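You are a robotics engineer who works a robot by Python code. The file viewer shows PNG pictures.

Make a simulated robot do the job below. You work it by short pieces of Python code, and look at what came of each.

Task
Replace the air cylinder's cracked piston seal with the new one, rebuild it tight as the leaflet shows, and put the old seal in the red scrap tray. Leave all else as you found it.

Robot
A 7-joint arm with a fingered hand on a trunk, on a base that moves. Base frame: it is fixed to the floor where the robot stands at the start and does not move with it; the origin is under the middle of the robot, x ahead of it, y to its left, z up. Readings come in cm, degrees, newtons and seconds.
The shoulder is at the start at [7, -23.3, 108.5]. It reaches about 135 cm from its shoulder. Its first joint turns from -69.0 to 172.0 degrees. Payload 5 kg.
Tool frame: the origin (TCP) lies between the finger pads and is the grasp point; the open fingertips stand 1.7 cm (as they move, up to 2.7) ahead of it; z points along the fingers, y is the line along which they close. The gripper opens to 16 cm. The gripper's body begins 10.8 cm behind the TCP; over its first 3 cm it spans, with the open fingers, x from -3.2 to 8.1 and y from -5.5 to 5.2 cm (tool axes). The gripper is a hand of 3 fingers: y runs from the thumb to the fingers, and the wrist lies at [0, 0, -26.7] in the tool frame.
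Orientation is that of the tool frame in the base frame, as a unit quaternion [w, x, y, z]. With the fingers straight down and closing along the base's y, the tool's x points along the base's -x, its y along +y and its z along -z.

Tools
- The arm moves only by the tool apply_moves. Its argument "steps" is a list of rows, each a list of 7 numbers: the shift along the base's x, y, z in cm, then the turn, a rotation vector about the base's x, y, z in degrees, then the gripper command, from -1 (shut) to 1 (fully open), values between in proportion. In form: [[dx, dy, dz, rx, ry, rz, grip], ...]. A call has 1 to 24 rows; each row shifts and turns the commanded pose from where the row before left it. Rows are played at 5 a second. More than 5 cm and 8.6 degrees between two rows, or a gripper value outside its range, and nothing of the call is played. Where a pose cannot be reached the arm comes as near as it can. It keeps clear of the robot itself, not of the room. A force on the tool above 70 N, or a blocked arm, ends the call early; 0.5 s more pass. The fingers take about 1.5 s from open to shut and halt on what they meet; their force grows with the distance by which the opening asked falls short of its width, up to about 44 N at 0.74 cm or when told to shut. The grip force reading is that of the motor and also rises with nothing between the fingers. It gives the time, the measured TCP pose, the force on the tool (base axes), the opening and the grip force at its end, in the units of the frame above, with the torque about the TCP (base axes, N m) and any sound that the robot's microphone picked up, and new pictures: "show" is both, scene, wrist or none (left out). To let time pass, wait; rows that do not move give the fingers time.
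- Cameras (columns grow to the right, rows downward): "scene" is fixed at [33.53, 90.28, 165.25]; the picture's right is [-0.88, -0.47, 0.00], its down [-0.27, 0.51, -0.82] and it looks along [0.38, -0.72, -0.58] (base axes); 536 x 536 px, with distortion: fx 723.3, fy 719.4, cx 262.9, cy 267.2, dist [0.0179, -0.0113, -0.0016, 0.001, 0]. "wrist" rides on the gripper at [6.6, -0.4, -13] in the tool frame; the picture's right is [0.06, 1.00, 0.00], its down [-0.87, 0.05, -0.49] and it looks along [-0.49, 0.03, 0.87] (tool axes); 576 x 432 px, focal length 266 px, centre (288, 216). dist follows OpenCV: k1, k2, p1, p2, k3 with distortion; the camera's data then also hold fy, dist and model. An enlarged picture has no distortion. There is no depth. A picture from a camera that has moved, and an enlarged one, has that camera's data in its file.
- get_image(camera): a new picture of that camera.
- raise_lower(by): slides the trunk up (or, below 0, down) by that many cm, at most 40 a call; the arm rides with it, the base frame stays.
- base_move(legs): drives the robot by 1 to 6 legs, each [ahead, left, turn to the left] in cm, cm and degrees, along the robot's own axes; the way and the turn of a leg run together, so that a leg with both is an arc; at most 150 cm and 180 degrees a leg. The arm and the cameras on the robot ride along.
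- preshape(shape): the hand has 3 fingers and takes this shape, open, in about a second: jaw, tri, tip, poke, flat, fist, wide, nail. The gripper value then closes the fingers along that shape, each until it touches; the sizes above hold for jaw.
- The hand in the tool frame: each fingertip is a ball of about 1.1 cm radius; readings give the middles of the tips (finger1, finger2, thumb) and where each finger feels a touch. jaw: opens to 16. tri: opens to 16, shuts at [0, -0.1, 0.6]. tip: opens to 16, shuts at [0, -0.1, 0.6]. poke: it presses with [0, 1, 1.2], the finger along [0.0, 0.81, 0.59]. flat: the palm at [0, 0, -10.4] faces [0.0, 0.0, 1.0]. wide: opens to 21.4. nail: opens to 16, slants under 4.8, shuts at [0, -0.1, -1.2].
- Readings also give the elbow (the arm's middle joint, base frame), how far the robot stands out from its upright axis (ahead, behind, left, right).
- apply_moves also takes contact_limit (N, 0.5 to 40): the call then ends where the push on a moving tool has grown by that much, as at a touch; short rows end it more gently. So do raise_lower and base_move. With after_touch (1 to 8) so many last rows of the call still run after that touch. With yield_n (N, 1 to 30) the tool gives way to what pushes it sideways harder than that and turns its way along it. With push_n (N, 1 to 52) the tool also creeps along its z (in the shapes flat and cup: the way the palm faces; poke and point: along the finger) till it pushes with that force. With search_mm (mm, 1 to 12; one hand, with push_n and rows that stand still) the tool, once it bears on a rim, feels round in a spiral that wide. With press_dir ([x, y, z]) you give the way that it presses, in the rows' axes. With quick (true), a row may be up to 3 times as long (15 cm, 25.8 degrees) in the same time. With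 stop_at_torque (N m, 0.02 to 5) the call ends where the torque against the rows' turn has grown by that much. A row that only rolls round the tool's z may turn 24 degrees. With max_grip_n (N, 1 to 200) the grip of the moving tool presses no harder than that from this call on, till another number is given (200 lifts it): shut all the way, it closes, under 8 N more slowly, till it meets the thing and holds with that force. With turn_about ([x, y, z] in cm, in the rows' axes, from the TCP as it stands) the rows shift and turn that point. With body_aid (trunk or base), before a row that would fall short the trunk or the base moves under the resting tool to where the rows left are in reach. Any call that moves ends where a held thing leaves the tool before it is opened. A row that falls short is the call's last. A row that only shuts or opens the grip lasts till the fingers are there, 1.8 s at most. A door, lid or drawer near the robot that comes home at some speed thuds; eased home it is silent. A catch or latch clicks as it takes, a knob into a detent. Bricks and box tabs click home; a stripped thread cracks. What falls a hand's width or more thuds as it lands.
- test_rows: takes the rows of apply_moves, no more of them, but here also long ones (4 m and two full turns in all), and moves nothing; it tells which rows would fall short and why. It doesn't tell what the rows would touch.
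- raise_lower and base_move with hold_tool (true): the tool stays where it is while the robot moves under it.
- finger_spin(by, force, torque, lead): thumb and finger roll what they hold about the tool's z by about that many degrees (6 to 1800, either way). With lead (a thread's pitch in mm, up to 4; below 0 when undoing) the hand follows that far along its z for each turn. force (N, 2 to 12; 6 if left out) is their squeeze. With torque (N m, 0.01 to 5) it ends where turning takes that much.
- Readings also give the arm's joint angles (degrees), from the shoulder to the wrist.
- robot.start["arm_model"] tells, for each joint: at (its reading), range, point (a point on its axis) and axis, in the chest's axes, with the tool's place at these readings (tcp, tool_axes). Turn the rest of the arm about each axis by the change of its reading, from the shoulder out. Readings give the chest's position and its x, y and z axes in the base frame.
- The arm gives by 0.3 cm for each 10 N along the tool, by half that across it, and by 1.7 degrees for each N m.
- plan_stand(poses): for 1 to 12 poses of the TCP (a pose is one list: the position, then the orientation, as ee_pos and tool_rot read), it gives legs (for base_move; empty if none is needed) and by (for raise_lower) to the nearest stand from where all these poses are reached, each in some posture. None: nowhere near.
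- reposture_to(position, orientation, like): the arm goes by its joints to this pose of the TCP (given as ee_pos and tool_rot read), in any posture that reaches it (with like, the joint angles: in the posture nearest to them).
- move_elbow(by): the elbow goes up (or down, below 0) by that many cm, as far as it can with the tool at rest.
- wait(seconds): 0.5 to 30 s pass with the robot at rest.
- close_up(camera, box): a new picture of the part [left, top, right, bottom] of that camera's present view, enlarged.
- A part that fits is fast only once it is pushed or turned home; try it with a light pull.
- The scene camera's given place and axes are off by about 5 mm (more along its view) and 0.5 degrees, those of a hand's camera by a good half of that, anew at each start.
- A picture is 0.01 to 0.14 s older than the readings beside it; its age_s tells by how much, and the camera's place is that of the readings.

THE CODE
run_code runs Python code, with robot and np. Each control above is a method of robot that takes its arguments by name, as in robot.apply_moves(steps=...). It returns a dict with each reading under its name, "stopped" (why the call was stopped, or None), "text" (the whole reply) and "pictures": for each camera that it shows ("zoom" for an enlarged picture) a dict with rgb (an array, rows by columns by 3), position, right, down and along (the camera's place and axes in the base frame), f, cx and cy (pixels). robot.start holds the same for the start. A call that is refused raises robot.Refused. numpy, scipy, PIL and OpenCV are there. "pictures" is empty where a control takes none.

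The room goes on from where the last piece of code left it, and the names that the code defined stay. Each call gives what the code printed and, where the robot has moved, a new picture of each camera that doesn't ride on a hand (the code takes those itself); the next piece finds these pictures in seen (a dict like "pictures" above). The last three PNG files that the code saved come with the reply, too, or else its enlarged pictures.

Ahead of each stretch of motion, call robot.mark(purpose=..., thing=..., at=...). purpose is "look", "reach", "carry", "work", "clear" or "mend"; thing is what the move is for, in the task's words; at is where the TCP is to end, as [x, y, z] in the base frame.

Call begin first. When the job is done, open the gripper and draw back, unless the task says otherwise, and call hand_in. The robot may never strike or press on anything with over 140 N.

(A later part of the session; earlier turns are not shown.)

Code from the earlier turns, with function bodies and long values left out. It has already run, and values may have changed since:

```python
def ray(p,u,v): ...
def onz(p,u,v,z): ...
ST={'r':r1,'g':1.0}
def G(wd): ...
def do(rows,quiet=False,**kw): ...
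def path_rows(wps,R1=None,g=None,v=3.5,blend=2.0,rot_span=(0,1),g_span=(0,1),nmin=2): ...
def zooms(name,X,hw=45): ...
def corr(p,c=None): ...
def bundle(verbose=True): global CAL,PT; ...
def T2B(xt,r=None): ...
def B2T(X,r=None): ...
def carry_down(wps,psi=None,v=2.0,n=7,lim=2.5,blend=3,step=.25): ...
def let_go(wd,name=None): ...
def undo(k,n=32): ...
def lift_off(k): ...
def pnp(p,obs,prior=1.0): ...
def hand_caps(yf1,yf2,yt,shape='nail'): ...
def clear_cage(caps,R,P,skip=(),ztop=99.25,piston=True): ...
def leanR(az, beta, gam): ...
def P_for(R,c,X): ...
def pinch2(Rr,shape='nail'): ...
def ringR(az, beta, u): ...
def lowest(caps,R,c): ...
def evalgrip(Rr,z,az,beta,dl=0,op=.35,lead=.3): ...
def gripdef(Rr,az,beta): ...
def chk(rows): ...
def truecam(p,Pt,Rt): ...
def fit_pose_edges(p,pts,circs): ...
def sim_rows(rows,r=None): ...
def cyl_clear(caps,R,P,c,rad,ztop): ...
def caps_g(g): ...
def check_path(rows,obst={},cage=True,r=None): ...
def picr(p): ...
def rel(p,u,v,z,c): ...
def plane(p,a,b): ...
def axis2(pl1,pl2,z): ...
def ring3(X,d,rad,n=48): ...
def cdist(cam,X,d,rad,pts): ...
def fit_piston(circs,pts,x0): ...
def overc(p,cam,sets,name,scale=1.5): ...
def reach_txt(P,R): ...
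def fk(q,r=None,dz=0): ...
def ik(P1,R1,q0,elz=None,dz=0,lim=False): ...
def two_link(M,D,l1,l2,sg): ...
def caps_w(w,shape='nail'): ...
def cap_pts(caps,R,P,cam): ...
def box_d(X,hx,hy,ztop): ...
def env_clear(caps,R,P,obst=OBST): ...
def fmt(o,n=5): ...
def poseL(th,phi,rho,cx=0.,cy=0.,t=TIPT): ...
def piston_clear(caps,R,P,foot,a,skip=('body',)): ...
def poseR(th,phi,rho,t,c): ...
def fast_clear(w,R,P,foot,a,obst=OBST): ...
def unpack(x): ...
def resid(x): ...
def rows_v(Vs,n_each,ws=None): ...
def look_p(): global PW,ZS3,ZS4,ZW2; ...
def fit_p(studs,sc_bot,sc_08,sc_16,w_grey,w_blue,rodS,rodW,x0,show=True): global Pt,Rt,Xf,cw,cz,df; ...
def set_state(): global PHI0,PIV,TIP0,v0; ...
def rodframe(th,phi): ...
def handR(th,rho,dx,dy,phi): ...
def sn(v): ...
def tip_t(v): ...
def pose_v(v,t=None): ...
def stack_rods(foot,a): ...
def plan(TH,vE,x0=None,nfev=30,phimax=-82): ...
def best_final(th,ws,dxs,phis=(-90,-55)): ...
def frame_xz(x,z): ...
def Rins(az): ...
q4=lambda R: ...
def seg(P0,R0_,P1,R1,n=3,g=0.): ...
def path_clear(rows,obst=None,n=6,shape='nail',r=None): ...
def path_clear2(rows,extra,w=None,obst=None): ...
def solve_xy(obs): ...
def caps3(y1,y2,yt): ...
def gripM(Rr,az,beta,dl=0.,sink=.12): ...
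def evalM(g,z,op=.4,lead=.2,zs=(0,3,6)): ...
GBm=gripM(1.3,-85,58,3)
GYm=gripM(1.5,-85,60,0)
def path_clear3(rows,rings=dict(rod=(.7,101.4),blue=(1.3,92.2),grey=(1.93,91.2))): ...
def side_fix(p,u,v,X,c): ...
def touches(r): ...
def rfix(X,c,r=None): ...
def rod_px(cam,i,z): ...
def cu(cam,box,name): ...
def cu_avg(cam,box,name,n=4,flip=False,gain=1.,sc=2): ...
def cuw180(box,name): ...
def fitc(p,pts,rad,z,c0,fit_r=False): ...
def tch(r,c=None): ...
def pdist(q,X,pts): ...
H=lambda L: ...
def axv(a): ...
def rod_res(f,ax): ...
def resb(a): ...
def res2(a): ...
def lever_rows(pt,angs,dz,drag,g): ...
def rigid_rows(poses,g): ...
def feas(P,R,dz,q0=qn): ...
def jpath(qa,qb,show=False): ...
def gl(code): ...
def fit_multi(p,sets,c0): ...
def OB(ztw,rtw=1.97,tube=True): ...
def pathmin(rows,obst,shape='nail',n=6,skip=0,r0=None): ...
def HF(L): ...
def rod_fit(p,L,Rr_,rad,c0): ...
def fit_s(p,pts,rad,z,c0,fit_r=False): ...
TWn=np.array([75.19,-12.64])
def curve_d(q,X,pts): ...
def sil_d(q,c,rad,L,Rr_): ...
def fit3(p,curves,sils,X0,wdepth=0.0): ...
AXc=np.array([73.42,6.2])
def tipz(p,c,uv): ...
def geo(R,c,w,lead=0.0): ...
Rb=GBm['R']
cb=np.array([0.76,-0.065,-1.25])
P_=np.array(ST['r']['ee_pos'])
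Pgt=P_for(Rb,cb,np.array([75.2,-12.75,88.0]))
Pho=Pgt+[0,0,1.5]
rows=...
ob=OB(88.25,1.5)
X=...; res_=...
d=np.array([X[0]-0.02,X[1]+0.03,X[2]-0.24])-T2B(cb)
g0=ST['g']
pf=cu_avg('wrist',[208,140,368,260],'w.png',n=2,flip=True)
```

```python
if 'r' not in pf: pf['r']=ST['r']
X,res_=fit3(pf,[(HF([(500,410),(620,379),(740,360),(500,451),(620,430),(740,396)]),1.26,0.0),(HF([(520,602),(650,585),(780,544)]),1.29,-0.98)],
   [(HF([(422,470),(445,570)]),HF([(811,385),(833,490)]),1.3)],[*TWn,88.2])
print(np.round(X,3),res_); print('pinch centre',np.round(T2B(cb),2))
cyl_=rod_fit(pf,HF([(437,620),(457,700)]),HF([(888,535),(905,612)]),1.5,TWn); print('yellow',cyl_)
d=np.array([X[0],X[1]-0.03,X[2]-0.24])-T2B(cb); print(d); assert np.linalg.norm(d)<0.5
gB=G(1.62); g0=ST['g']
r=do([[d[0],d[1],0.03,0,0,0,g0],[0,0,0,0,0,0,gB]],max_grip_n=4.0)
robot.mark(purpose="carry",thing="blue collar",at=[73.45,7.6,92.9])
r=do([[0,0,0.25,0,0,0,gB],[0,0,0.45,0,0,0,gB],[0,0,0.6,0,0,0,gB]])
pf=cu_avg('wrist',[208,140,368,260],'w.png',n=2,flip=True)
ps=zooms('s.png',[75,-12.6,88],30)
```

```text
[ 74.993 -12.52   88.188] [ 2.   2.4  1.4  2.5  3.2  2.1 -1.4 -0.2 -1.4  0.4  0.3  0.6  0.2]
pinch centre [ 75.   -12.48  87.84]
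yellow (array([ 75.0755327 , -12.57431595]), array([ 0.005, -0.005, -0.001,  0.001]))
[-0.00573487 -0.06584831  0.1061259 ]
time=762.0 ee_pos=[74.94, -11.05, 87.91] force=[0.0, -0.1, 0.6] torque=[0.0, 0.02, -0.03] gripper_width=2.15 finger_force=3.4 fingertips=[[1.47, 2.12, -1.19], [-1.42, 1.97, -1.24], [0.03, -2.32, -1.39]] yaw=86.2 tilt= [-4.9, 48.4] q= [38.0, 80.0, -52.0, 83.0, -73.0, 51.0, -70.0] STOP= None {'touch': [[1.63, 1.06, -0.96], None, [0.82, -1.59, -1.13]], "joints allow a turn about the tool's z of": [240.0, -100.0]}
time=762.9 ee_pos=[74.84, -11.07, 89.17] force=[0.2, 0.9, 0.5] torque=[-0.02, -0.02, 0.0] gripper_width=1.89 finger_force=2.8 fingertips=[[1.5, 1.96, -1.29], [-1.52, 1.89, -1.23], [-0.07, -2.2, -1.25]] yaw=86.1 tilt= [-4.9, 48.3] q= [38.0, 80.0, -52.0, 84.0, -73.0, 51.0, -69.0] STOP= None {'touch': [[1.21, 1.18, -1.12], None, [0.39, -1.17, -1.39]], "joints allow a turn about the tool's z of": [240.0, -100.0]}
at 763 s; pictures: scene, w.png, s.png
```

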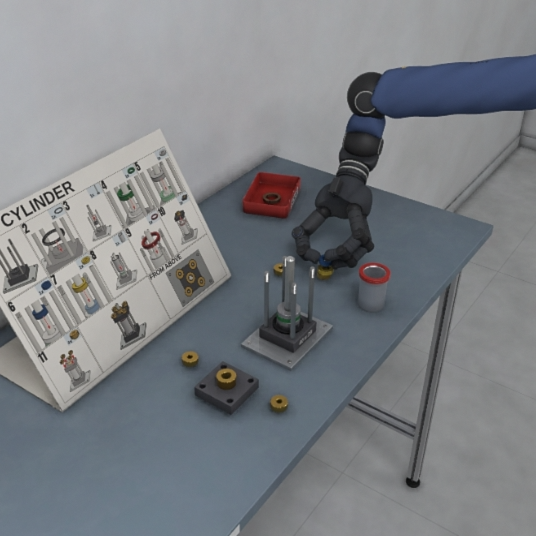

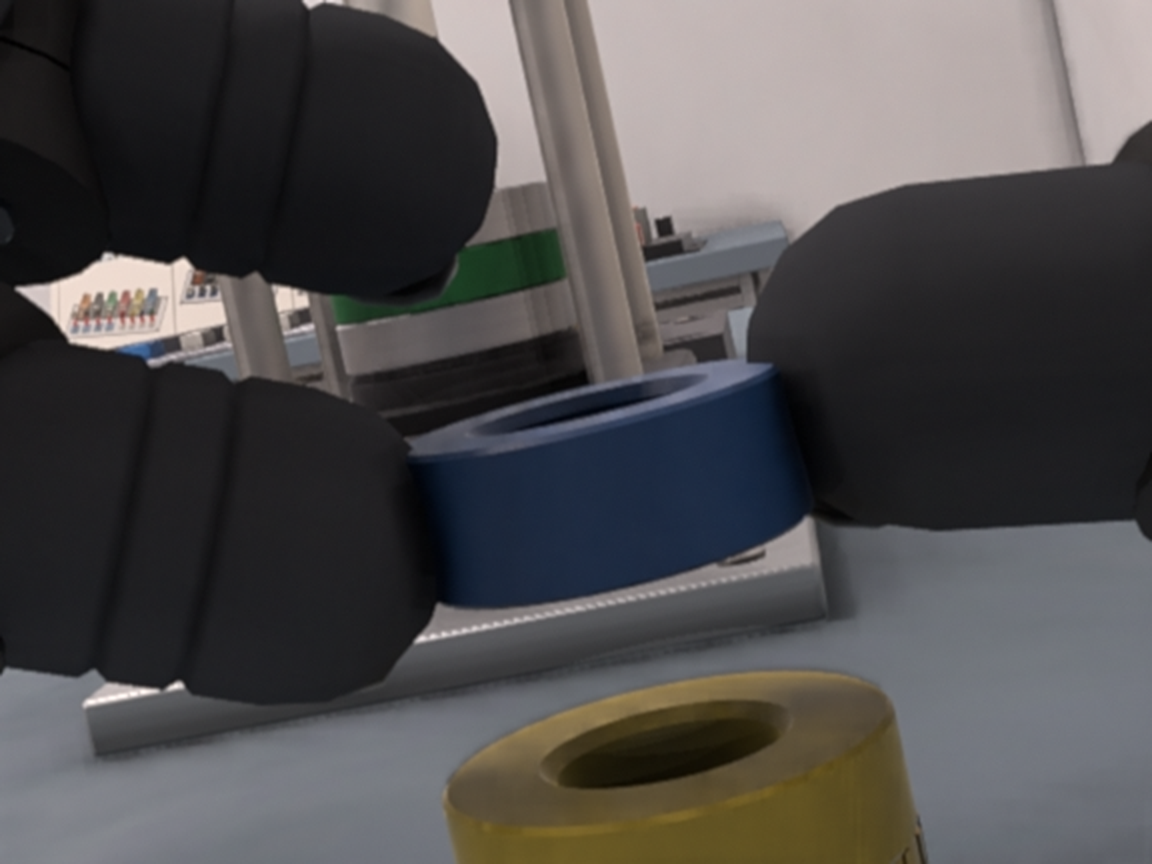

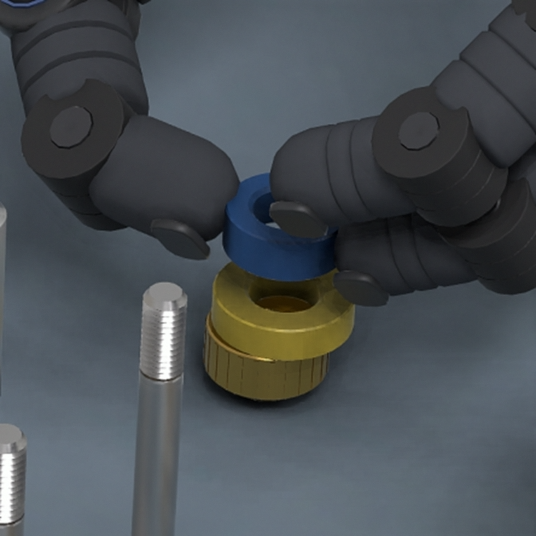

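```python
if 'r' not in pf: pf['r']=ST['r']
X,res_=fit3(pf,[(HF([(480,413),(600,383),(720,362),(480,453),(600,431),(720,397)]),1.26,0.0),(HF([(500,608),(630,587),(760,543)]),1.29,-0.98)],
   [(HF([(420,500),(437,585)]),HF([(785,400),(808,490)]),1.24)],T2B(cb)+[0,0,0.25])
print(np.round(X,3),res_,'tool top',np.round(B2T(X),2),'centre',np.round(B2T(X-[0,0,0.25]),2))
Pov=P_for(Rb,cb,np.array([73.37,6.25,102.55])); print(Pov)
rows=path_rows([np.array([74.8,-7.5,100.0]),np.array([73.8,3.0,103.8]),Pov+[0,-0.5,0.5],Pov],R1=Rb,g=gB,v=2.1,blend=2.0)
print(len(rows),pathmin(rows,OB(87.25,1.5),skip=1)); assert chk(rows)
r=do(rows)
pf=cu_avg('wrist',[208,140,368,260],'w.png',n=2,flip=True)
ps=zooms('s.png',[73.4,6.2,101],28)
```

```text
[ 74.937 -12.764  89.5  ] [ 1.5  1.2  1.   2.3  2.6  1.6  0.2 -0.5 -3.  -0.2  1.1 -0.   1.6] tool top [ 0.62 -0.12 -1.61] centre [ 0.82 -0.18 -1.48]
[ 73.39833363   7.71371965 102.51764295]
17 ped=2.14@1(f1n) C=2.81@16(td) A=2.86@16(f1d) D=2.98@16(tK) B=3.03@16(f1n) nutD=3.58@1(tK)
time=766.7 ee_pos=[73.53, 7.71, 102.63] force=[0.1, -0.8, -0.9] torque=[-0.04, 0.03, 0.02] gripper_width=1.88 finger_force=3.4 fingertips=[[1.5, 1.96, -1.29], [-1.52, 1.89, -1.23], [-0.07, -2.2, -1.25]] yaw=85.9 tilt= [-4.5, 48.4] q= [38.0, 83.0, -42.0, 111.0, -56.0, 43.0, -33.0] STOP= None {'touch': [[1.28, 1.18, -1.13], None, [0.48, -1.16, -1.4]], "joints allow a turn about the tool's z of": [210.0, -130.0]}
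at 767 s; pictures: scene, w.png, s.png
```

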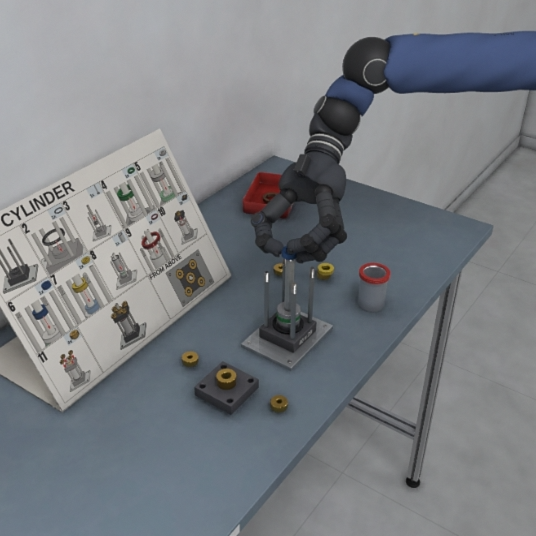

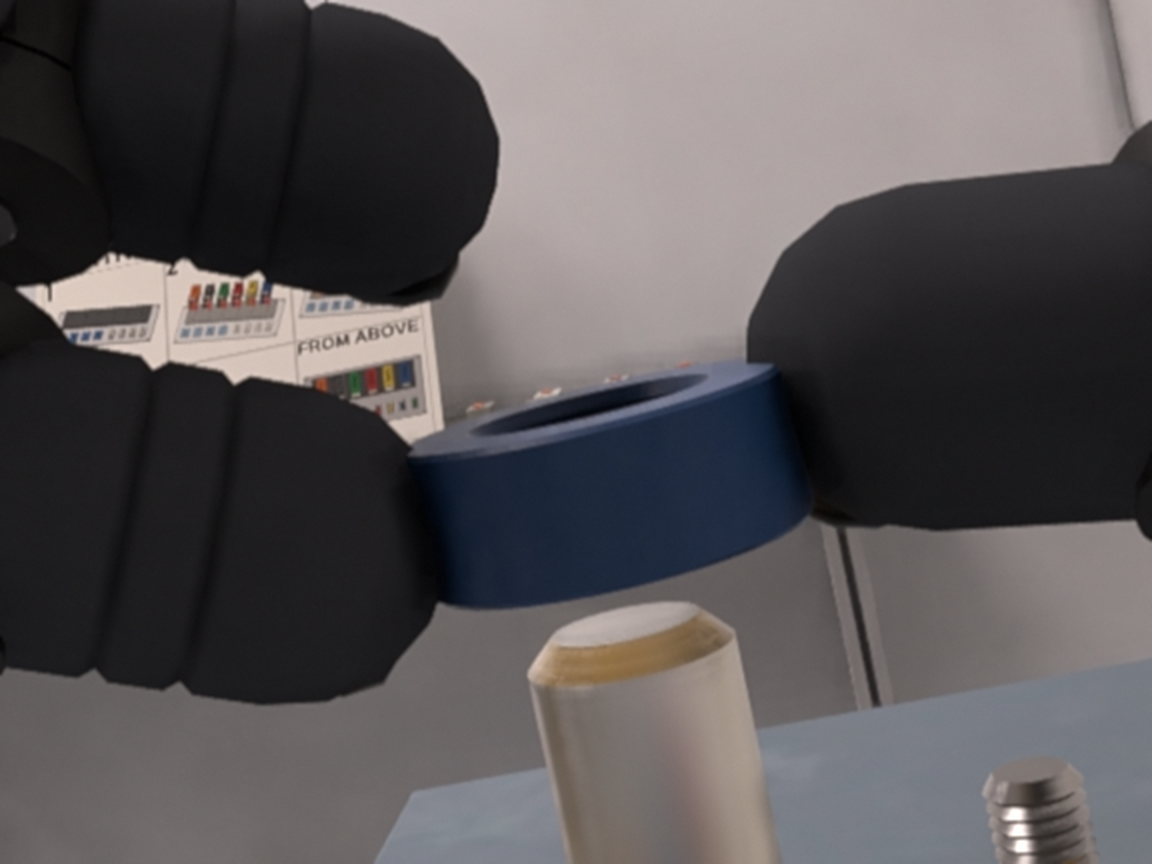

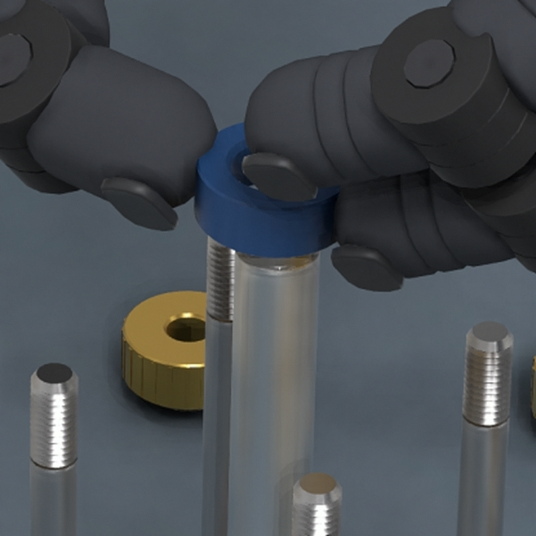

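```python
if 'r' not in pf: pf['r']=ST['r']
c,res_=rod_fit(pf,HF([(531,695),(548,775),(566,855)]),HF([(739,650),(759,755),(779,855)]),0.7,AXc); print('rod',np.round(c,3),res_)
tz=tipz(pf,c,HF([(626,623)])[0]); print('tip z',tz)
q_=corr(pf); o_=np.array(q_['position'])
def rayd(q_,uv):
    d_=ray(q_,*uv); return d_[1] if isinstance(d_,tuple) else d_
dtop=rayd(q_,HF([(589,404)])[0]); dfb=rayd(q_,HF([(630,587)])[0])
srod=fit_s(ps,[(238,257),(318,259),(277,271)],0.7,101.17,AXc); print('scene rod',srod)
for dep in (-0.3,-0.15,0,0.15,0.3):
    t_=(np.linalg.norm(c-o_[:2])+dep)/np.linalg.norm(dtop[:2]); Xt=o_+t_*dtop
    tb=(np.linalg.norm(c-o_[:2])+dep-1.28)/np.linalg.norm(dfb[:2]); zb=(o_+tb*dfb)[2]
    sr=fit_s(ps,[(275,257),(230,247),(318,249),(198,222)],1.29,101.37+zb-tz+0.02,AXc)
    print(dep,'wrist offset',np.round(Xt[:2]-c,2),'top-bottom',round(Xt[2]-zb,2),'gap',round(zb-tz,2),'scene offset',np.round(sr[0]-srod[0],2),sr[1])
```

```text
rod [73.48   6.099] [-0.002  0.002 -0.     0.014 -0.002 -0.012]
tip z 101.29882631183298
scene rod (array([73.464,  5.79 ]), array([ 0.02,  0.02, -0.02]))
-0.3 wrist offset [ 0.08 -0.3 ] top-bottom 0.97 gap 0.54 scene offset [0.04 0.1 ] [ 0.02 -0.02 -0.01  0.  ]
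-0.15 wrist offset [ 0.08 -0.15] top-bottom 0.98 gap 0.51 scene offset [0.06 0.06] [ 0.02 -0.02 -0.01  0.  ]
0 wrist offset [ 0.09 -0.  ] top-bottom 1.0 gap 0.48 scene offset [0.08 0.02] [ 0.02 -0.02 -0.01  0.  ]
0.15 wrist offset [0.09 0.15] top-bottom 1.01 gap 0.45 scene offset [ 0.1  -0.02] [ 0.02 -0.02 -0.01  0.  ]
0.3 wrist offset [0.09 0.3 ] top-bottom 1.03 gap 0.42 scene offset [ 0.11 -0.06] [ 0.02 -0.02 -0.01  0.  ]
at 767 s; pictures: none, as the robot has not moved
```

```python
r=do([[-0.09,-0.02,-0.2,0,0,0,gB],[0,0,-0.25,0,0,0,gB],[0,0,-0.3,0,0,0,gB],[0,0,-0.45,0,0,0,gB],[0,0,-1.5,0,0,0,gB],[0,0,-1.5,0,0,0,gB]],contact_limit=1.9)
pf=cu_avg('wrist',[168,105,408,285],'w.png',n=2,flip=True)
ps=zooms('s.png',[73.4,6.2,99.5],35)
```

```text
time=769.2 ee_pos=[73.35, 7.71, 98.32] force=[0.6, 0.3, 0.4] torque=[0.0, 0.0, -0.01] gripper_width=1.78 finger_force=2.9 fingertips=[[1.5, 1.95, -1.06], [-1.52, 1.89, -1.23], [0.02, -2.03, -1.34]] yaw=85.8 tilt= [-4.4, 48.4] q= [35.0, 82.0, -44.0, 110.0, -54.0, 42.0, -36.0] STOP= None {'touch': [[1.17, 1.19, -1.07], None, [0.41, -1.21, -1.35]], "joints allow a turn about the tool's z of": [210.0, -130.0]}
at 769 s; pictures: scene, w.png, s.png
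```

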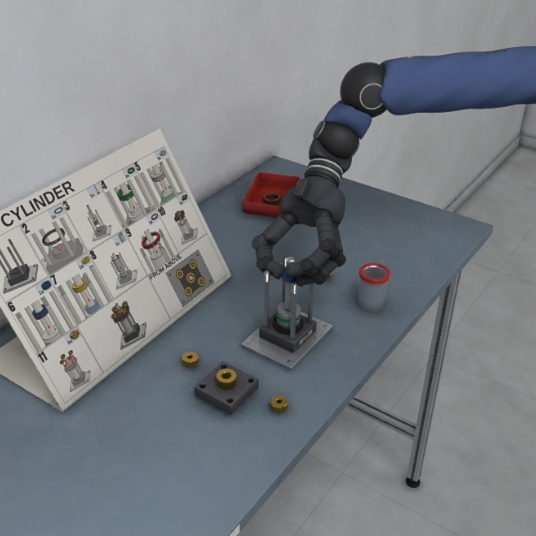

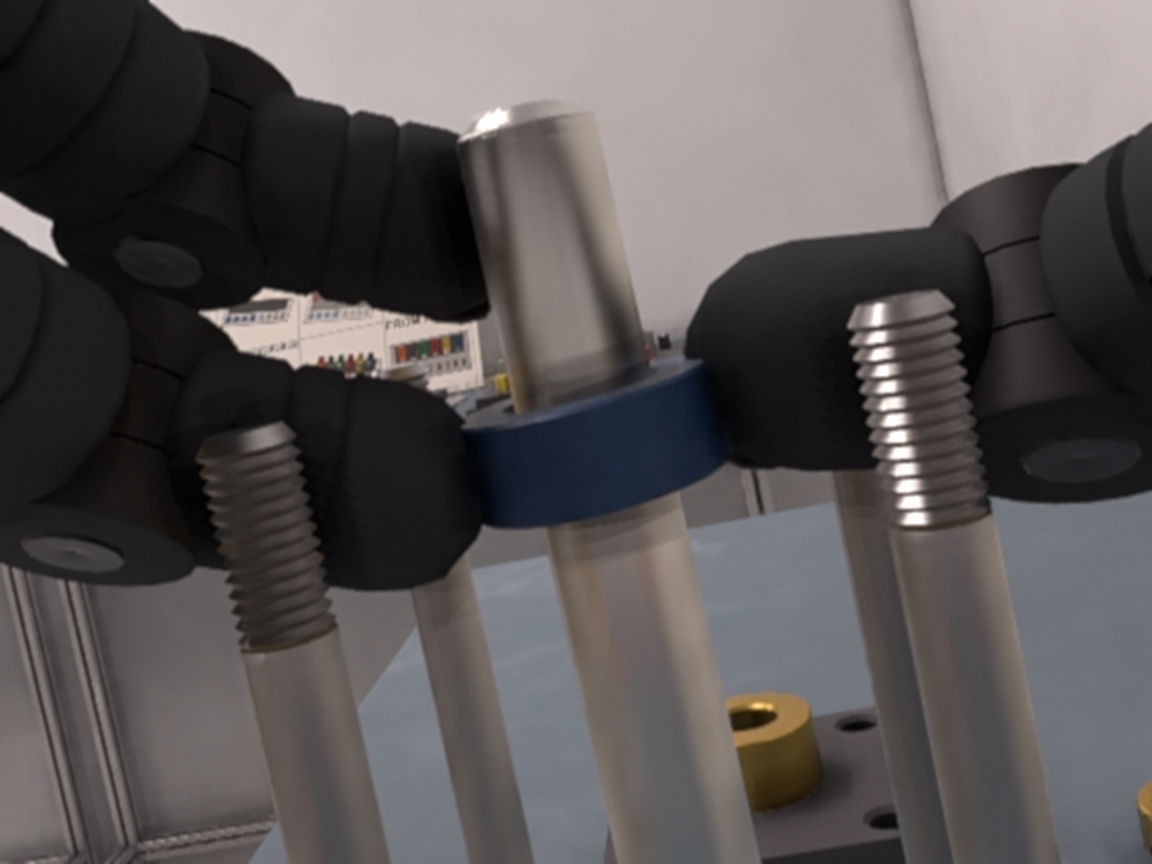

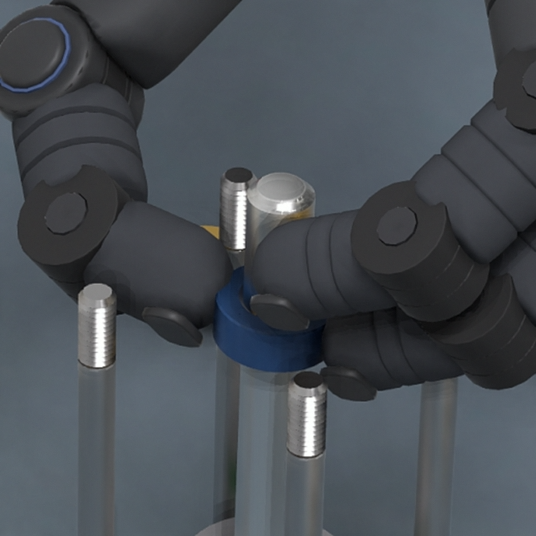

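```python
print('tip now',onz(ps,281,187,101.37), fit_s(ps,[(246,196),(316,199),(281,213)],0.7,101.17,AXc))
if 'r' not in pf: pf['r']=ST['r']
print('rod top part',rod_fit(pf,HF([(459,155),(483,270),(507,380)]),HF([(597,130),(620,235),(642,340)]),0.7,AXc))
print('rod low part',rod_fit(pf,HF([(551,560),(583,710),(615,855)]),HF([(686,530),(720,685),(758,855)]),0.7,AXc))
for k,(L,R_) in {'A':([(246,670),(268,770),(287,855)],[(342,650),(365,755),(386,855)]),'D':([(897,550),(925,700),(954,855)],[(996,535),(1027,690),(1059,855)]),'B':([(417,610),(440,730),(465,855)],[(476,600),(503,730),(530,855)])}.items():
    print(k,np.round(rod_fit(pf,HF(L),HF(R_),0.4,PT[k][:2])[0],2),np.round(PT[k][:2],2))
print(pathmin([[0,0,-1,0,0,0,G(1.7)]]*6,{'rod':((73.4,6.2),0.7,101.4)}))
```

```text
tip now [ 73.30909417   5.89173058 101.37      ] (array([73.318,  5.851]), array([ 0.03,  0.03, -0.01]))
rod top part (array([73.21269388,  6.38195445]), array([-0.011,  0.004,  0.007, -0.   ,  0.003, -0.003]))
rod low part (array([73.24173409,  6.29741195]), array([-0.008,  0.004,  0.004, -0.008, -0.003,  0.011]))
A [70.3   4.39] [70.4   3.91]
D [75.77  3.74] [75.57  3.21]
B [70.92 10.1 ] [71.11  9.1 ]
rod=0.23@0(td) B=0.25@1(f2d) A=0.35@5(f2p) C=0.59@0(td) D=1.55@0(td) block=3.08@5(tK)
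at 769 s; pictures: none, as the robot has not moved
```

```python
r=do([[0.12,-0.04,-1.0,0,0,0,gB],[0,0,-2.0,0,0,0,gB],[0,0,-2.0,0,0,0,gB]]+[[0,0,-0.2,0,0,0,gB]]*6,contact_limit=2.2)
pf=cu_avg('wrist',[168,105,408,285],'w.png',n=2,flip=True)
ps=zooms('s.png',[73.4,6.2,92],35)
```

```text
time=772.5 ee_pos=[73.57, 7.62, 92.84] force=[-0.6, -0.6, 1.2] torque=[-0.01, 0.02, 0.0] gripper_width=1.77 finger_force=2.9 fingertips=[[1.5, 1.95, -1.06], [-1.52, 1.89, -1.23], [0.04, -2.09, -1.26]] yaw=85.8 tilt= [-4.4, 48.4] q= [33.0, 80.0, -46.0, 107.0, -53.0, 40.0, -40.0] STOP= stopped in row 7: the force on the tool changed by as much as was asked; the commanded pose now lies on the row's line, as far along as the tool got {'touch': [[1.15, 1.27, -1.15], None, [0.39, -1.09, -1.38]], "joints allow a turn about the tool's z of": [220.0, -130.0], 'stopped in row 7': "the force on the tool changed by as much as was asked; the commanded pose now lies on the row's line, as far along as the tool got"}
at 773 s; pictures: scene, w.png, s.png
```

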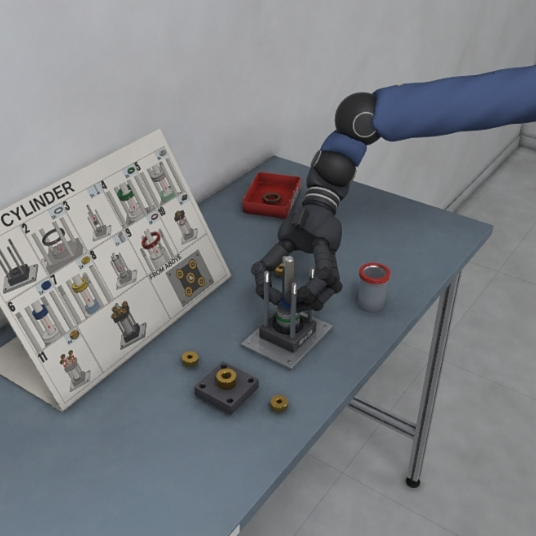

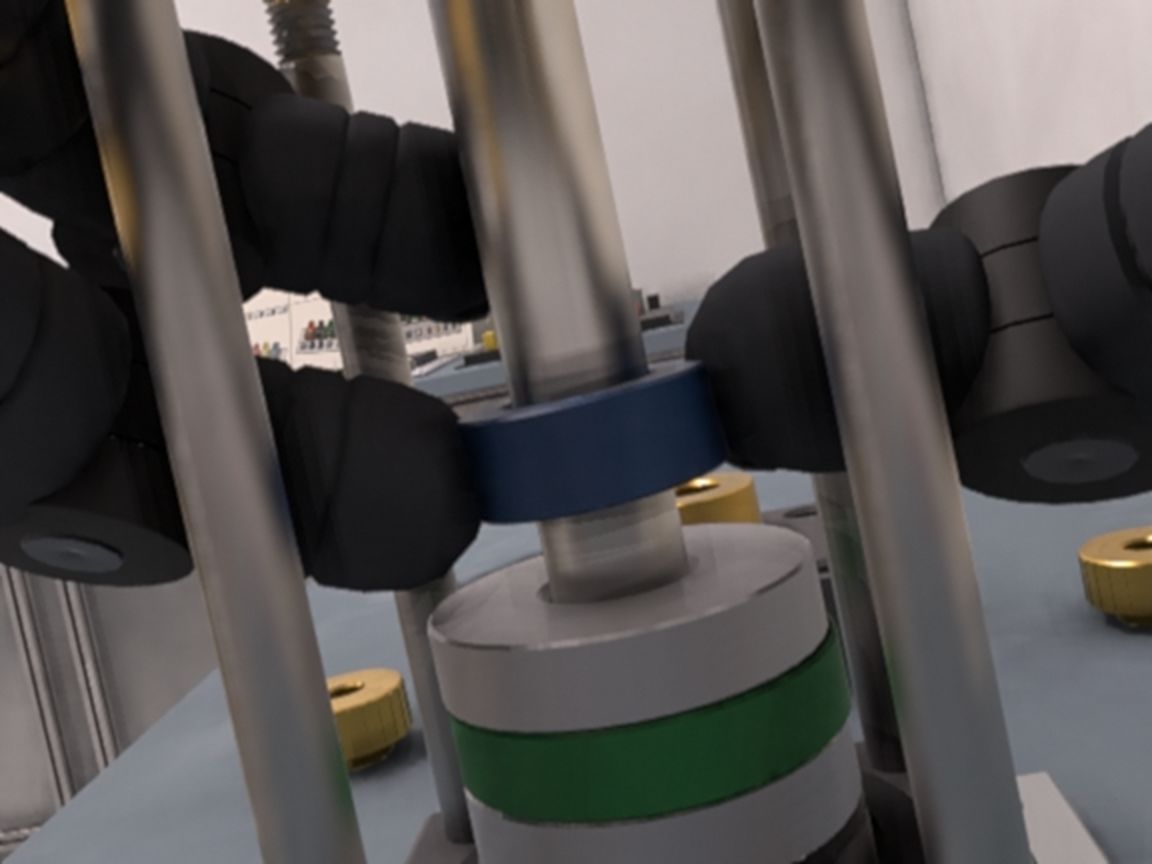

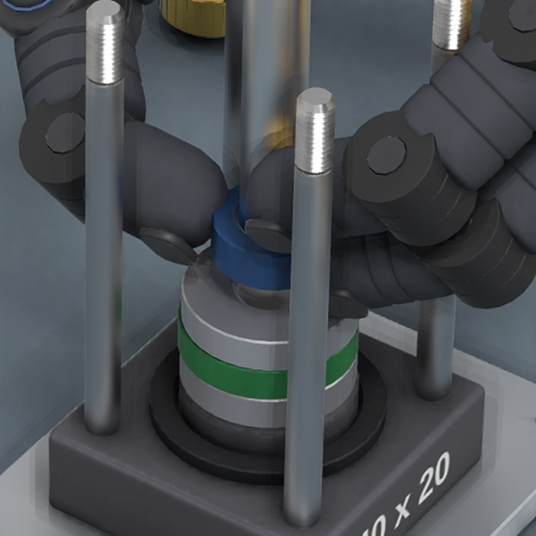

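```python
robot.mark(purpose="work",thing="blue collar",at=[73.55,7.6,93.0])
gP=G(1.3)
r=do([[0,0,0.1,0,0,0,G(2.35)],[0,0,0.35,0,0,0,G(2.45)],[0,0,0.6,0,0,0,G(2.45)],[0,0,0.4,0,0,0,G(1.9)],[0,0,0.05,0,0,0,gP],[0,0,0,0,0,0,gP]],max_grip_n=30)
pf=cu_avg('wrist',[168,105,408,285],'w.png',n=2,flip=True)
ps=zooms('s.png',[73.4,6.2,92.5],35)
```

```text
time=774.7 ee_pos=[73.57, 7.58, 94.37] force=[0.2, -0.6, 0.4] torque=[0.01, 0.01, 0.02] gripper_width=1.2 finger_force=0.0 fingertips=[[1.5, 1.7, -1.14], [-1.55, 1.66, -1.05], [0.04, -1.94, -1.15]] yaw=85.8 tilt= [-4.4, 48.4] q= [34.0, 80.0, -45.0, 108.0, -53.0, 40.0, -39.0] STOP= None {"joints allow a turn about the tool's z of": [220.0, -130.0]}
at 775 s; pictures: scene, w.png, s.png
```

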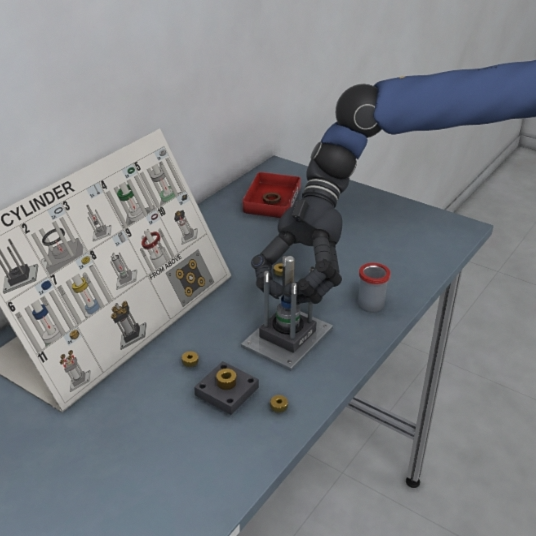

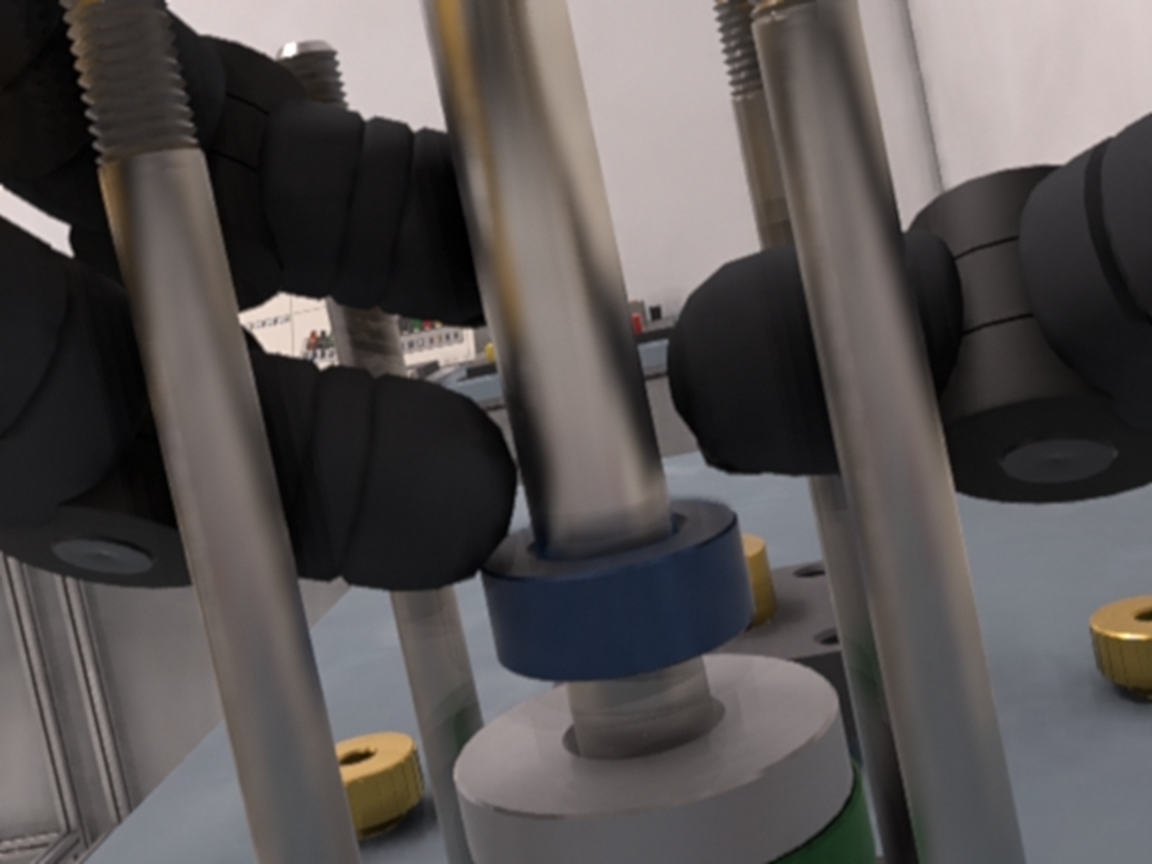

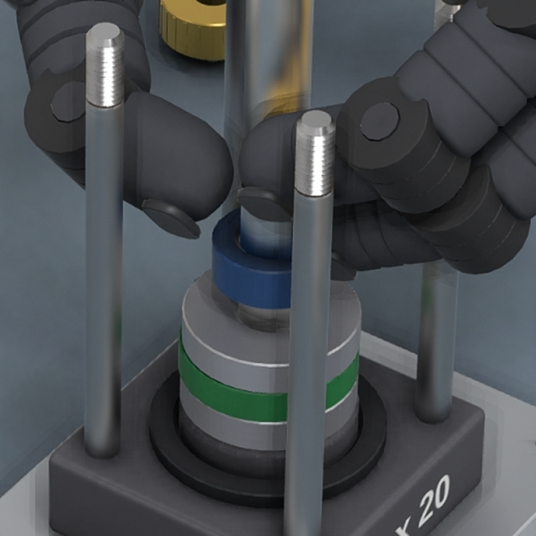

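```python
robot.mark(purpose="work",thing="blue collar",at=[73.5,7.6,92.8])
r=do([[-0.07,0,-0.2,0,0,0,gP]]+[[0,0,-0.2,0,0,0,gP]]*7,contact_limit=24)
print(r['text'][:700])
pf=cu_avg('wrist',[168,105,408,285],'w.png',n=2,flip=True)
ps=zooms('s.png',[73.4,6.2,92.5],35)
```

```text
time=776.8 ee_pos=[73.48, 7.68, 93.16] force=[-0.5, 0.5, 8.7] torque=[-0.11, -0.02, 0.02] gripper_width=1.42 finger_force=0.0 fingertips=[[1.46, 1.93, -1.13], [-1.47, 1.71, -1.2], [0.01, -1.89, -1.34]] yaw=85.7 tilt= [-4.2, 48.4] q= [33.0, 80.0, -45.0, 107.0, -53.0, 40.0, -40.0] STOP= None {'touch': [[1.44, 1.08, -1.03], None, [0.63, -1.32, -0.88]], "joints allow a turn about the tool's z of": [220.0, -130.0]}
time: 776.8
ee_pos: [73.48, 7.68, 93.16]
tool_rot: [0.271, -0.55, 0.68, 0.401]
force: [-0.5, 0.5, 8.7]
torque: [-0.11, -0.02, 0.02]
gripper_width: 1.42
finger_force: 0.0
shape: nail
fingertips: [[1.46, 1.93, -1.13], [-1.47, 1.71, -1.2], [0.01, -1.89, -1.34]]
touch: [[1.44, 1.08, -1.03], -, [0.63, -1.32, -0.88]]
joint angles: [33.0, 79.9, -45.3, 107.1, -53.1, 39.9, -40.1]
elbow: [34.82, -36.83, 122.94]
joints allow a turn about the tool's z of: [220.0, -130.0]
trunk travel left (down, up): [-71.2, 22.8]
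robot x, y, heading: [8.53, 38.27, 7.8]
stands out: [68.7, 28.0, 28.0, 87.5]
chest position: [8.86, 37.57, 132.2]
chest axes: [[0.991, 0.1337, -0.002], [-0.1336, 0.991, 0.0057], [0.0028, -0.00
at 777 s; pictures: scene, w.png, s.png
```

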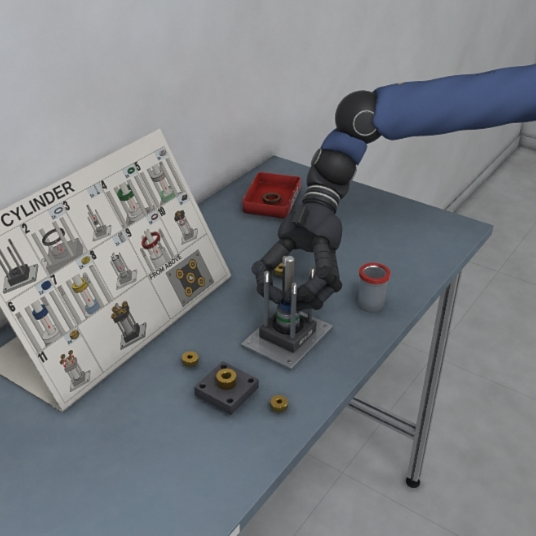

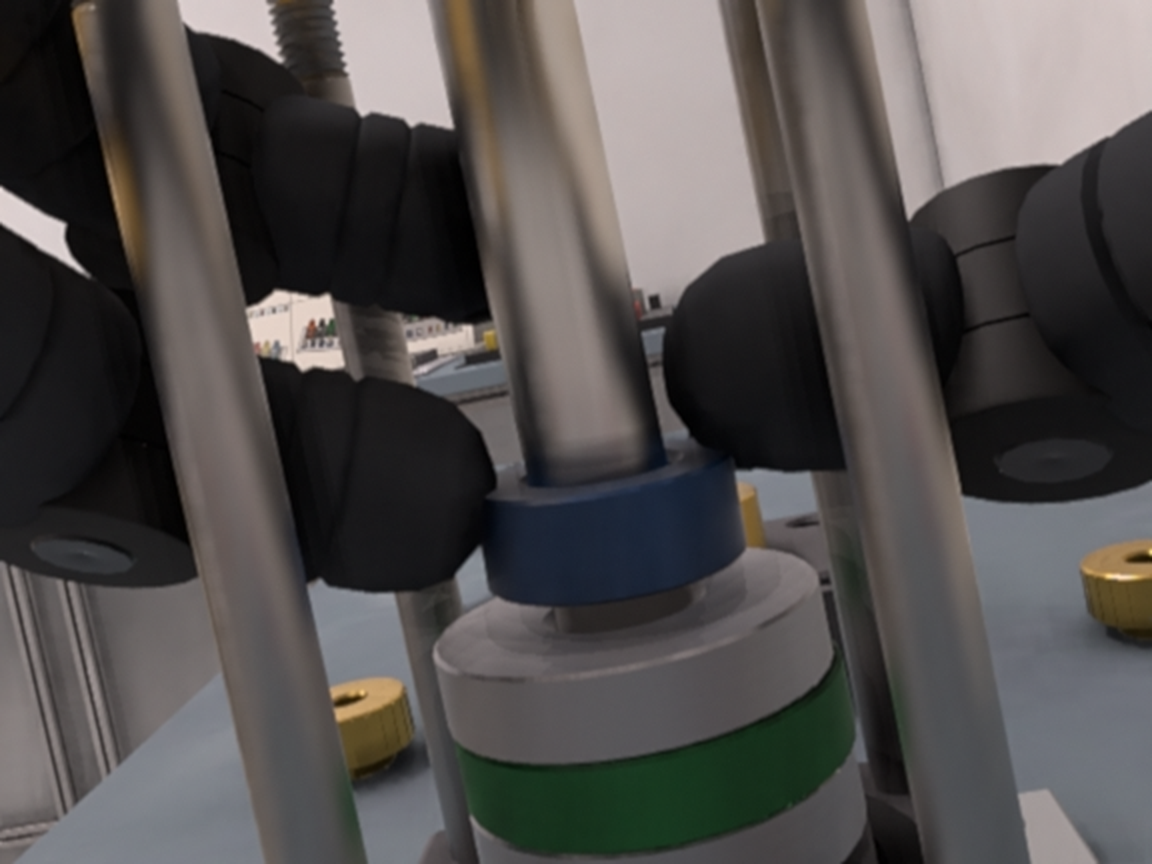

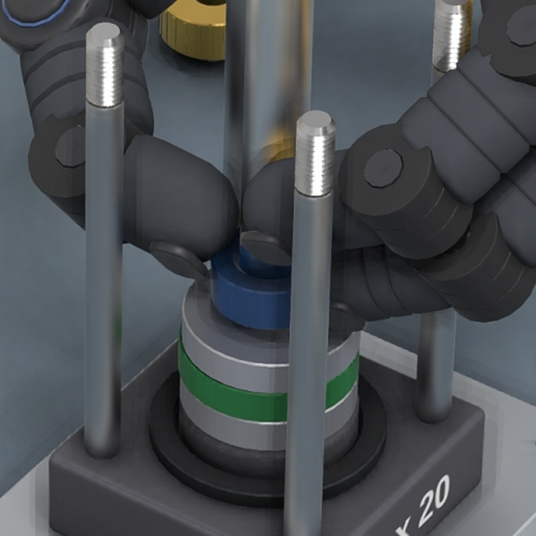

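```python
r=do([[0,0,-0.15,0,0,0,gP]]*6,contact_limit=13)
print([l for l in r['text'].split('\n') if 'sound' in l or 'heard' in l or 'click' in l])
pf=cu_avg('wrist',[228,150,348,240],'w.png',n=3,flip=True,gain=1.5)
ps=zooms('s.png',[73.4,6.2,92],25)
```

```text
time=778.6 ee_pos=[73.52, 7.65, 92.89] force=[-4.4, 0.9, 6.3] torque=[-0.08, 0.04, -0.08] gripper_width=1.41 finger_force=0.0 fingertips=[[1.57, 1.84, -1.13], [-1.47, 1.71, -1.2], [0.01, -1.89, -1.34]] yaw=85.7 tilt= [-4.3, 48.3] q= [33.0, 80.0, -45.0, 107.0, -53.0, 40.0, -40.0] STOP= stopped in row 6: the force on the tool changed by as much as was asked; the commanded pose now lies on the row's line, as far along as the tool got {'touch': [[1.37, 1.0, -1.09], None, [0.79, -1.4, -0.93]], "joints allow a turn about the tool's z of": [220.0, -130.0], 'heard': 'snap', 'stopped in row 6': "the force on the tool changed by as much as was asked; the commanded pose now lies on the row's line, as far along as the tool got"}
['heard: snap']
at 779 s; pictures: scene, w.png, s.png
```

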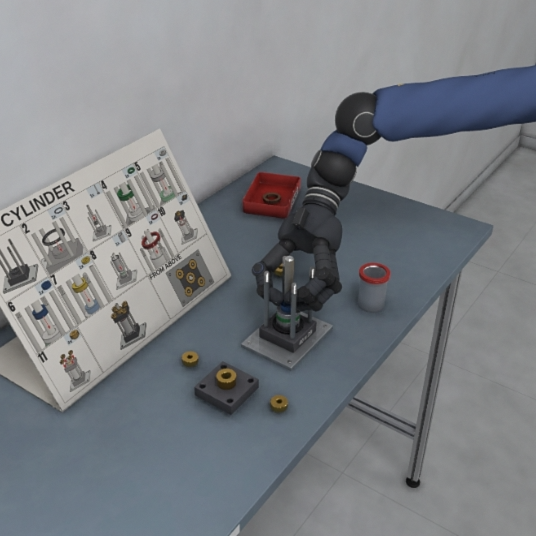

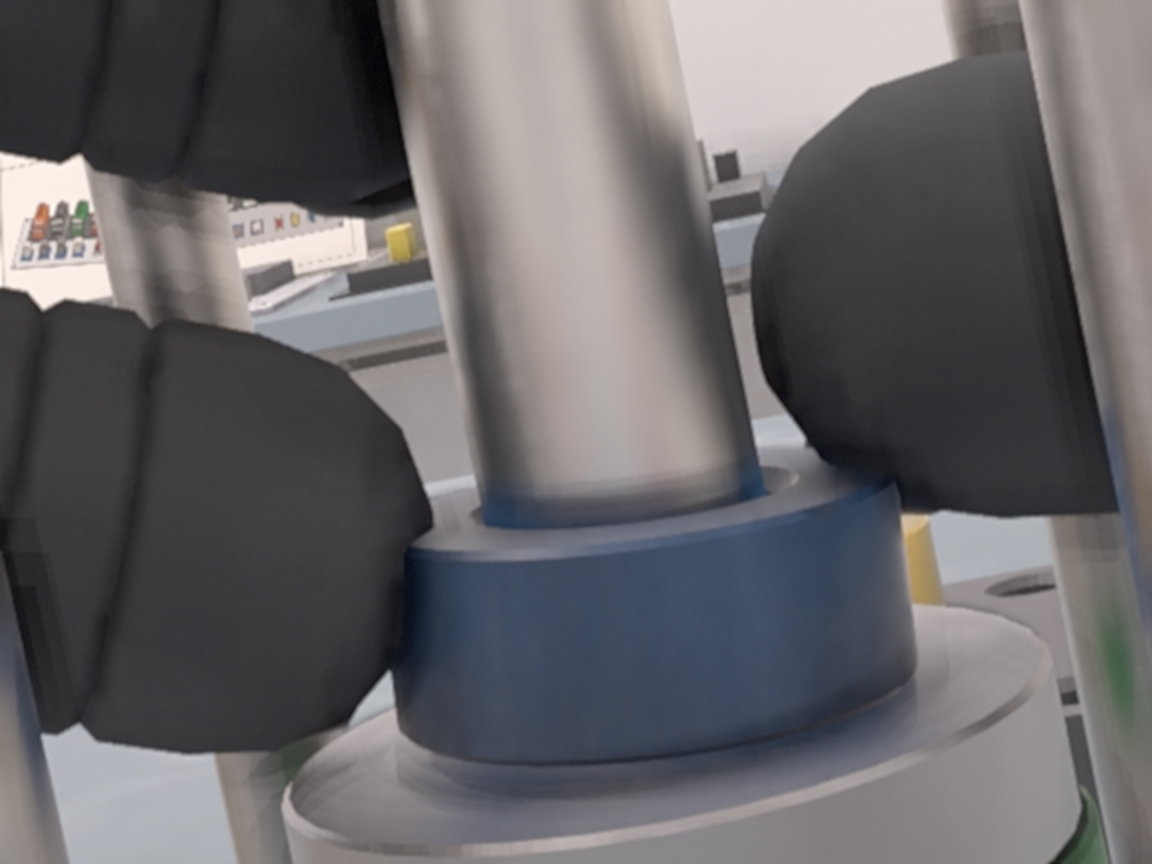

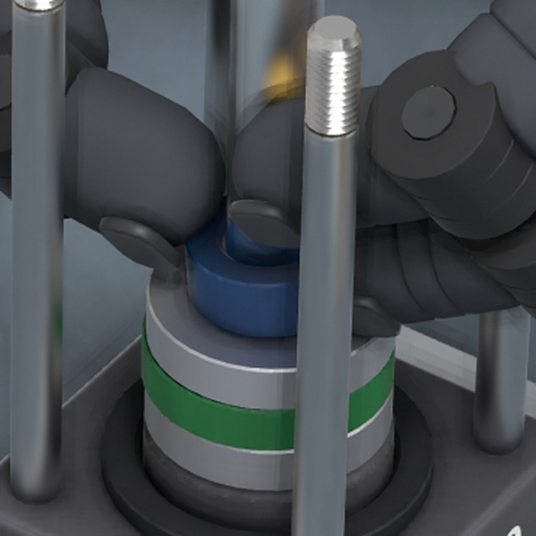

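```python
res=[]
for beta in (56,58,60,62):
  for dl in (0,2,4):
    gd=gripM(1.5,-85,beta,dl); P=P_for(gd['R'],cb,np.array([74.85,-12.55,87.03]))
    tb=min(env_clear(caps_w(w,'nail'),gd['R'],P,OB(86.43,1.3))['table'][0] for w in (2.3,3.3))
    best=None
    for az in (-89,-87,-85,-83):
        g2=gripM(1.5,az,beta,dl); m=9; 
        for w in (2.1,3.0):
            for z in (92.8,96,98.5):
                o=env_clear(caps_w(w,'nail'),g2['R'],P_for(g2['R'],cb,np.array([73.38,6.17,z])),{'rod':((73.38,6.17),0.7,101.4)})
                k=min(('A','B','C','D','rod'),key=lambda k:o[k][0]); 
                if o[k][0]<m: m=o[k][0]; mk=(k,o[k][1],w)
        if best is None or m>best[0]: best=(round(m,2),az,mk)
    print(beta,dl,'table %.2f'%tb,best,geo(gd['R'],cb,2.45))
```

```text
56 0 table 0.02 (np.float64(0.12), -83, ('B', 'f2d', 3.0)) [(np.float64(2.47), -175, np.float64(0.02)), (np.float64(2.24), 139, np.float64(2.38)), (np.float64(2.47), 5, np.float64(-0.02))]
56 2 table 0.21 (np.float64(0.12), -83, ('B', 'f2d', 3.0)) [(np.float64(2.47), -175, np.float64(-0.06)), (np.float64(2.29), 140, np.float64(2.33)), (np.float64(2.47), 5, np.float64(0.06))]
56 4 table 0.40 (np.float64(0.12), -83, ('B', 'f2d', 3.0)) [(np.float64(2.47), -175, np.float64(-0.15)), (np.float64(2.35), 141, np.float64(2.27)), (np.float64(2.47), 5, np.float64(0.15))]
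58 0 table -0.02 (np.float64(0.21), -83, ('B', 'f2d', 3.0)) [(np.float64(2.47), -175, np.float64(0.02)), (np.float64(2.18), 140, np.float64(2.44)), (np.float64(2.47), 5, np.float64(-0.02))]
58 2 table 0.17 (np.float64(0.21), -83, ('B', 'f2d', 3.0)) [(np.float64(2.47), -175, np.float64(-0.06)), (np.float64(2.24), 142, np.float64(2.38)), (np.float64(2.47), 5, np.float64(0.06))]
58 4 table 0.36 (np.float64(0.21), -83, ('B', 'f2d', 3.0)) [(np.float64(2.47), -175, np.float64(-0.15)), (np.float64(2.3), 143, np.float64(2.32)), (np.float64(2.47), 5, np.float64(0.15))]
60 0 table -0.07 (np.float64(0.25), -83, ('A', 'f1d', 2.1)) [(np.float64(2.47), -175, np.float64(0.02)), (np.float64(2.12), 142, np.float64(2.49)), (np.float64(2.47), 5, np.float64(-0.02))]
60 2 table 0.12 (np.float64(0.26), -83, ('A', 'f1d', 2.1)) [(np.float64(2.47), -175, np.float64(-0.06)), (np.float64(2.18), 143, np.float64(2.43)), (np.float64(2.47), 5, np.float64(0.06))]
60 4 table 0.31 (np.float64(0.26), -83, ('A', 'f1d', 2.1)) [(np.float64(2.47), -175, np.float64(-0.15)), (np.float64(2.24), 145, np.float64(2.38)), (np.float64(2.47), 5, np.float64(0.15))]
62 0 table -0.11 (np.float64(0.27), -85, ('rod', 'f2d', 2.1)) [(np.float64(2.47), -175, np.float64(0.02)), (np.float64(2.06), 144, np.float64(2.54)), (np.float64(2.47), 5, np.float64(-0.02))]
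62 2 table 0.08 (np.float64(0.32), -85, ('B', 'f2d', 3.0)) [(np.float64(2.47), -175, np.float64(-0.06)), (np.float64(2.12), 145, np.float64(2.48)), (np.float64(2.47), 5, np.float64(0.06))]
62 4 table 0.27 (np.float64(0.32), -85, ('B', 'f2d', 3.0)) [(np.float64(2.47), -175, np.float64(-0.15)), (np.float64(2.19), 147, np.float64(2.42)), (np.float64(2.47), 5, np.float64(0.15))]
at 779 s; pictures: none, as the robot has not moved
```

```python
GY2=gripM(1.5,-85,62,3); Ry=GY2['R']
robot.mark(purpose="clear",thing="blue collar",at=[73.5,7.65,102])
r=do([[0,0,0.2,0,0,0,G(1.9)],[0,0,0.15,0,0,0,G(2.35)],[0,0,0.3,0,0,0,G(2.35)]],quiet=True)
P_=np.array(ST['r']['ee_pos'])
YC=np.array([74.85,-12.55])
Pgt=P_for(Ry,cb,np.array([*YC,87.0])); Pho=Pgt+[0,0,1.4]
robot.mark(purpose="reach",thing="yellow ring",at=[round(x,1) for x in Pgt])
rows=path_rows([np.array([P_[0],P_[1],103.2]),np.array([74.0,-1.0,102.8]),Pho+[0,0.3,3.5],Pho],R1=Ry,g=G(3.6),v=2.6,blend=1.2,g_span=(0.45,0.8),rot_span=(0.45,0.9))
ob=OB(87.25,1.5); ob['rod']=((73.42,6.2),0.7,101.4)
print(len(rows),pathmin(rows,ob)); assert len(rows)<=24 and chk(rows)
r=do(rows)
pf=cu_avg('wrist',[208,120,368,240],'w.png',n=2,flip=True)
ps=zooms('s.png',[74.5,-3,92],70)
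```

```text
18 B=0.23@0(f2d) rod=0.46@0(f2d) A=0.50@0(f1d) C=0.52@0(td) ped=0.52@17(td) table=1.51@17(tK)
time=784.0 ee_pos=[74.78, -11.19, 88.33] force=[0.2, 0.1, -0.8] torque=[-0.03, 0.01, 0.0] gripper_width=3.56 finger_force=0.1 fingertips=[[1.48, 2.84, -1.26], [-1.44, 2.89, -1.03], [0.0, -2.93, -1.31]] yaw=88.0 tilt= [-4.9, 50.3] q= [39.0, 79.0, -54.0, 81.0, -73.0, 56.0, -74.0] STOP= None {"joints allow a turn about the tool's z of": [250.0, -100.0]}
at 784 s; pictures: scene, w.png, s.png
```

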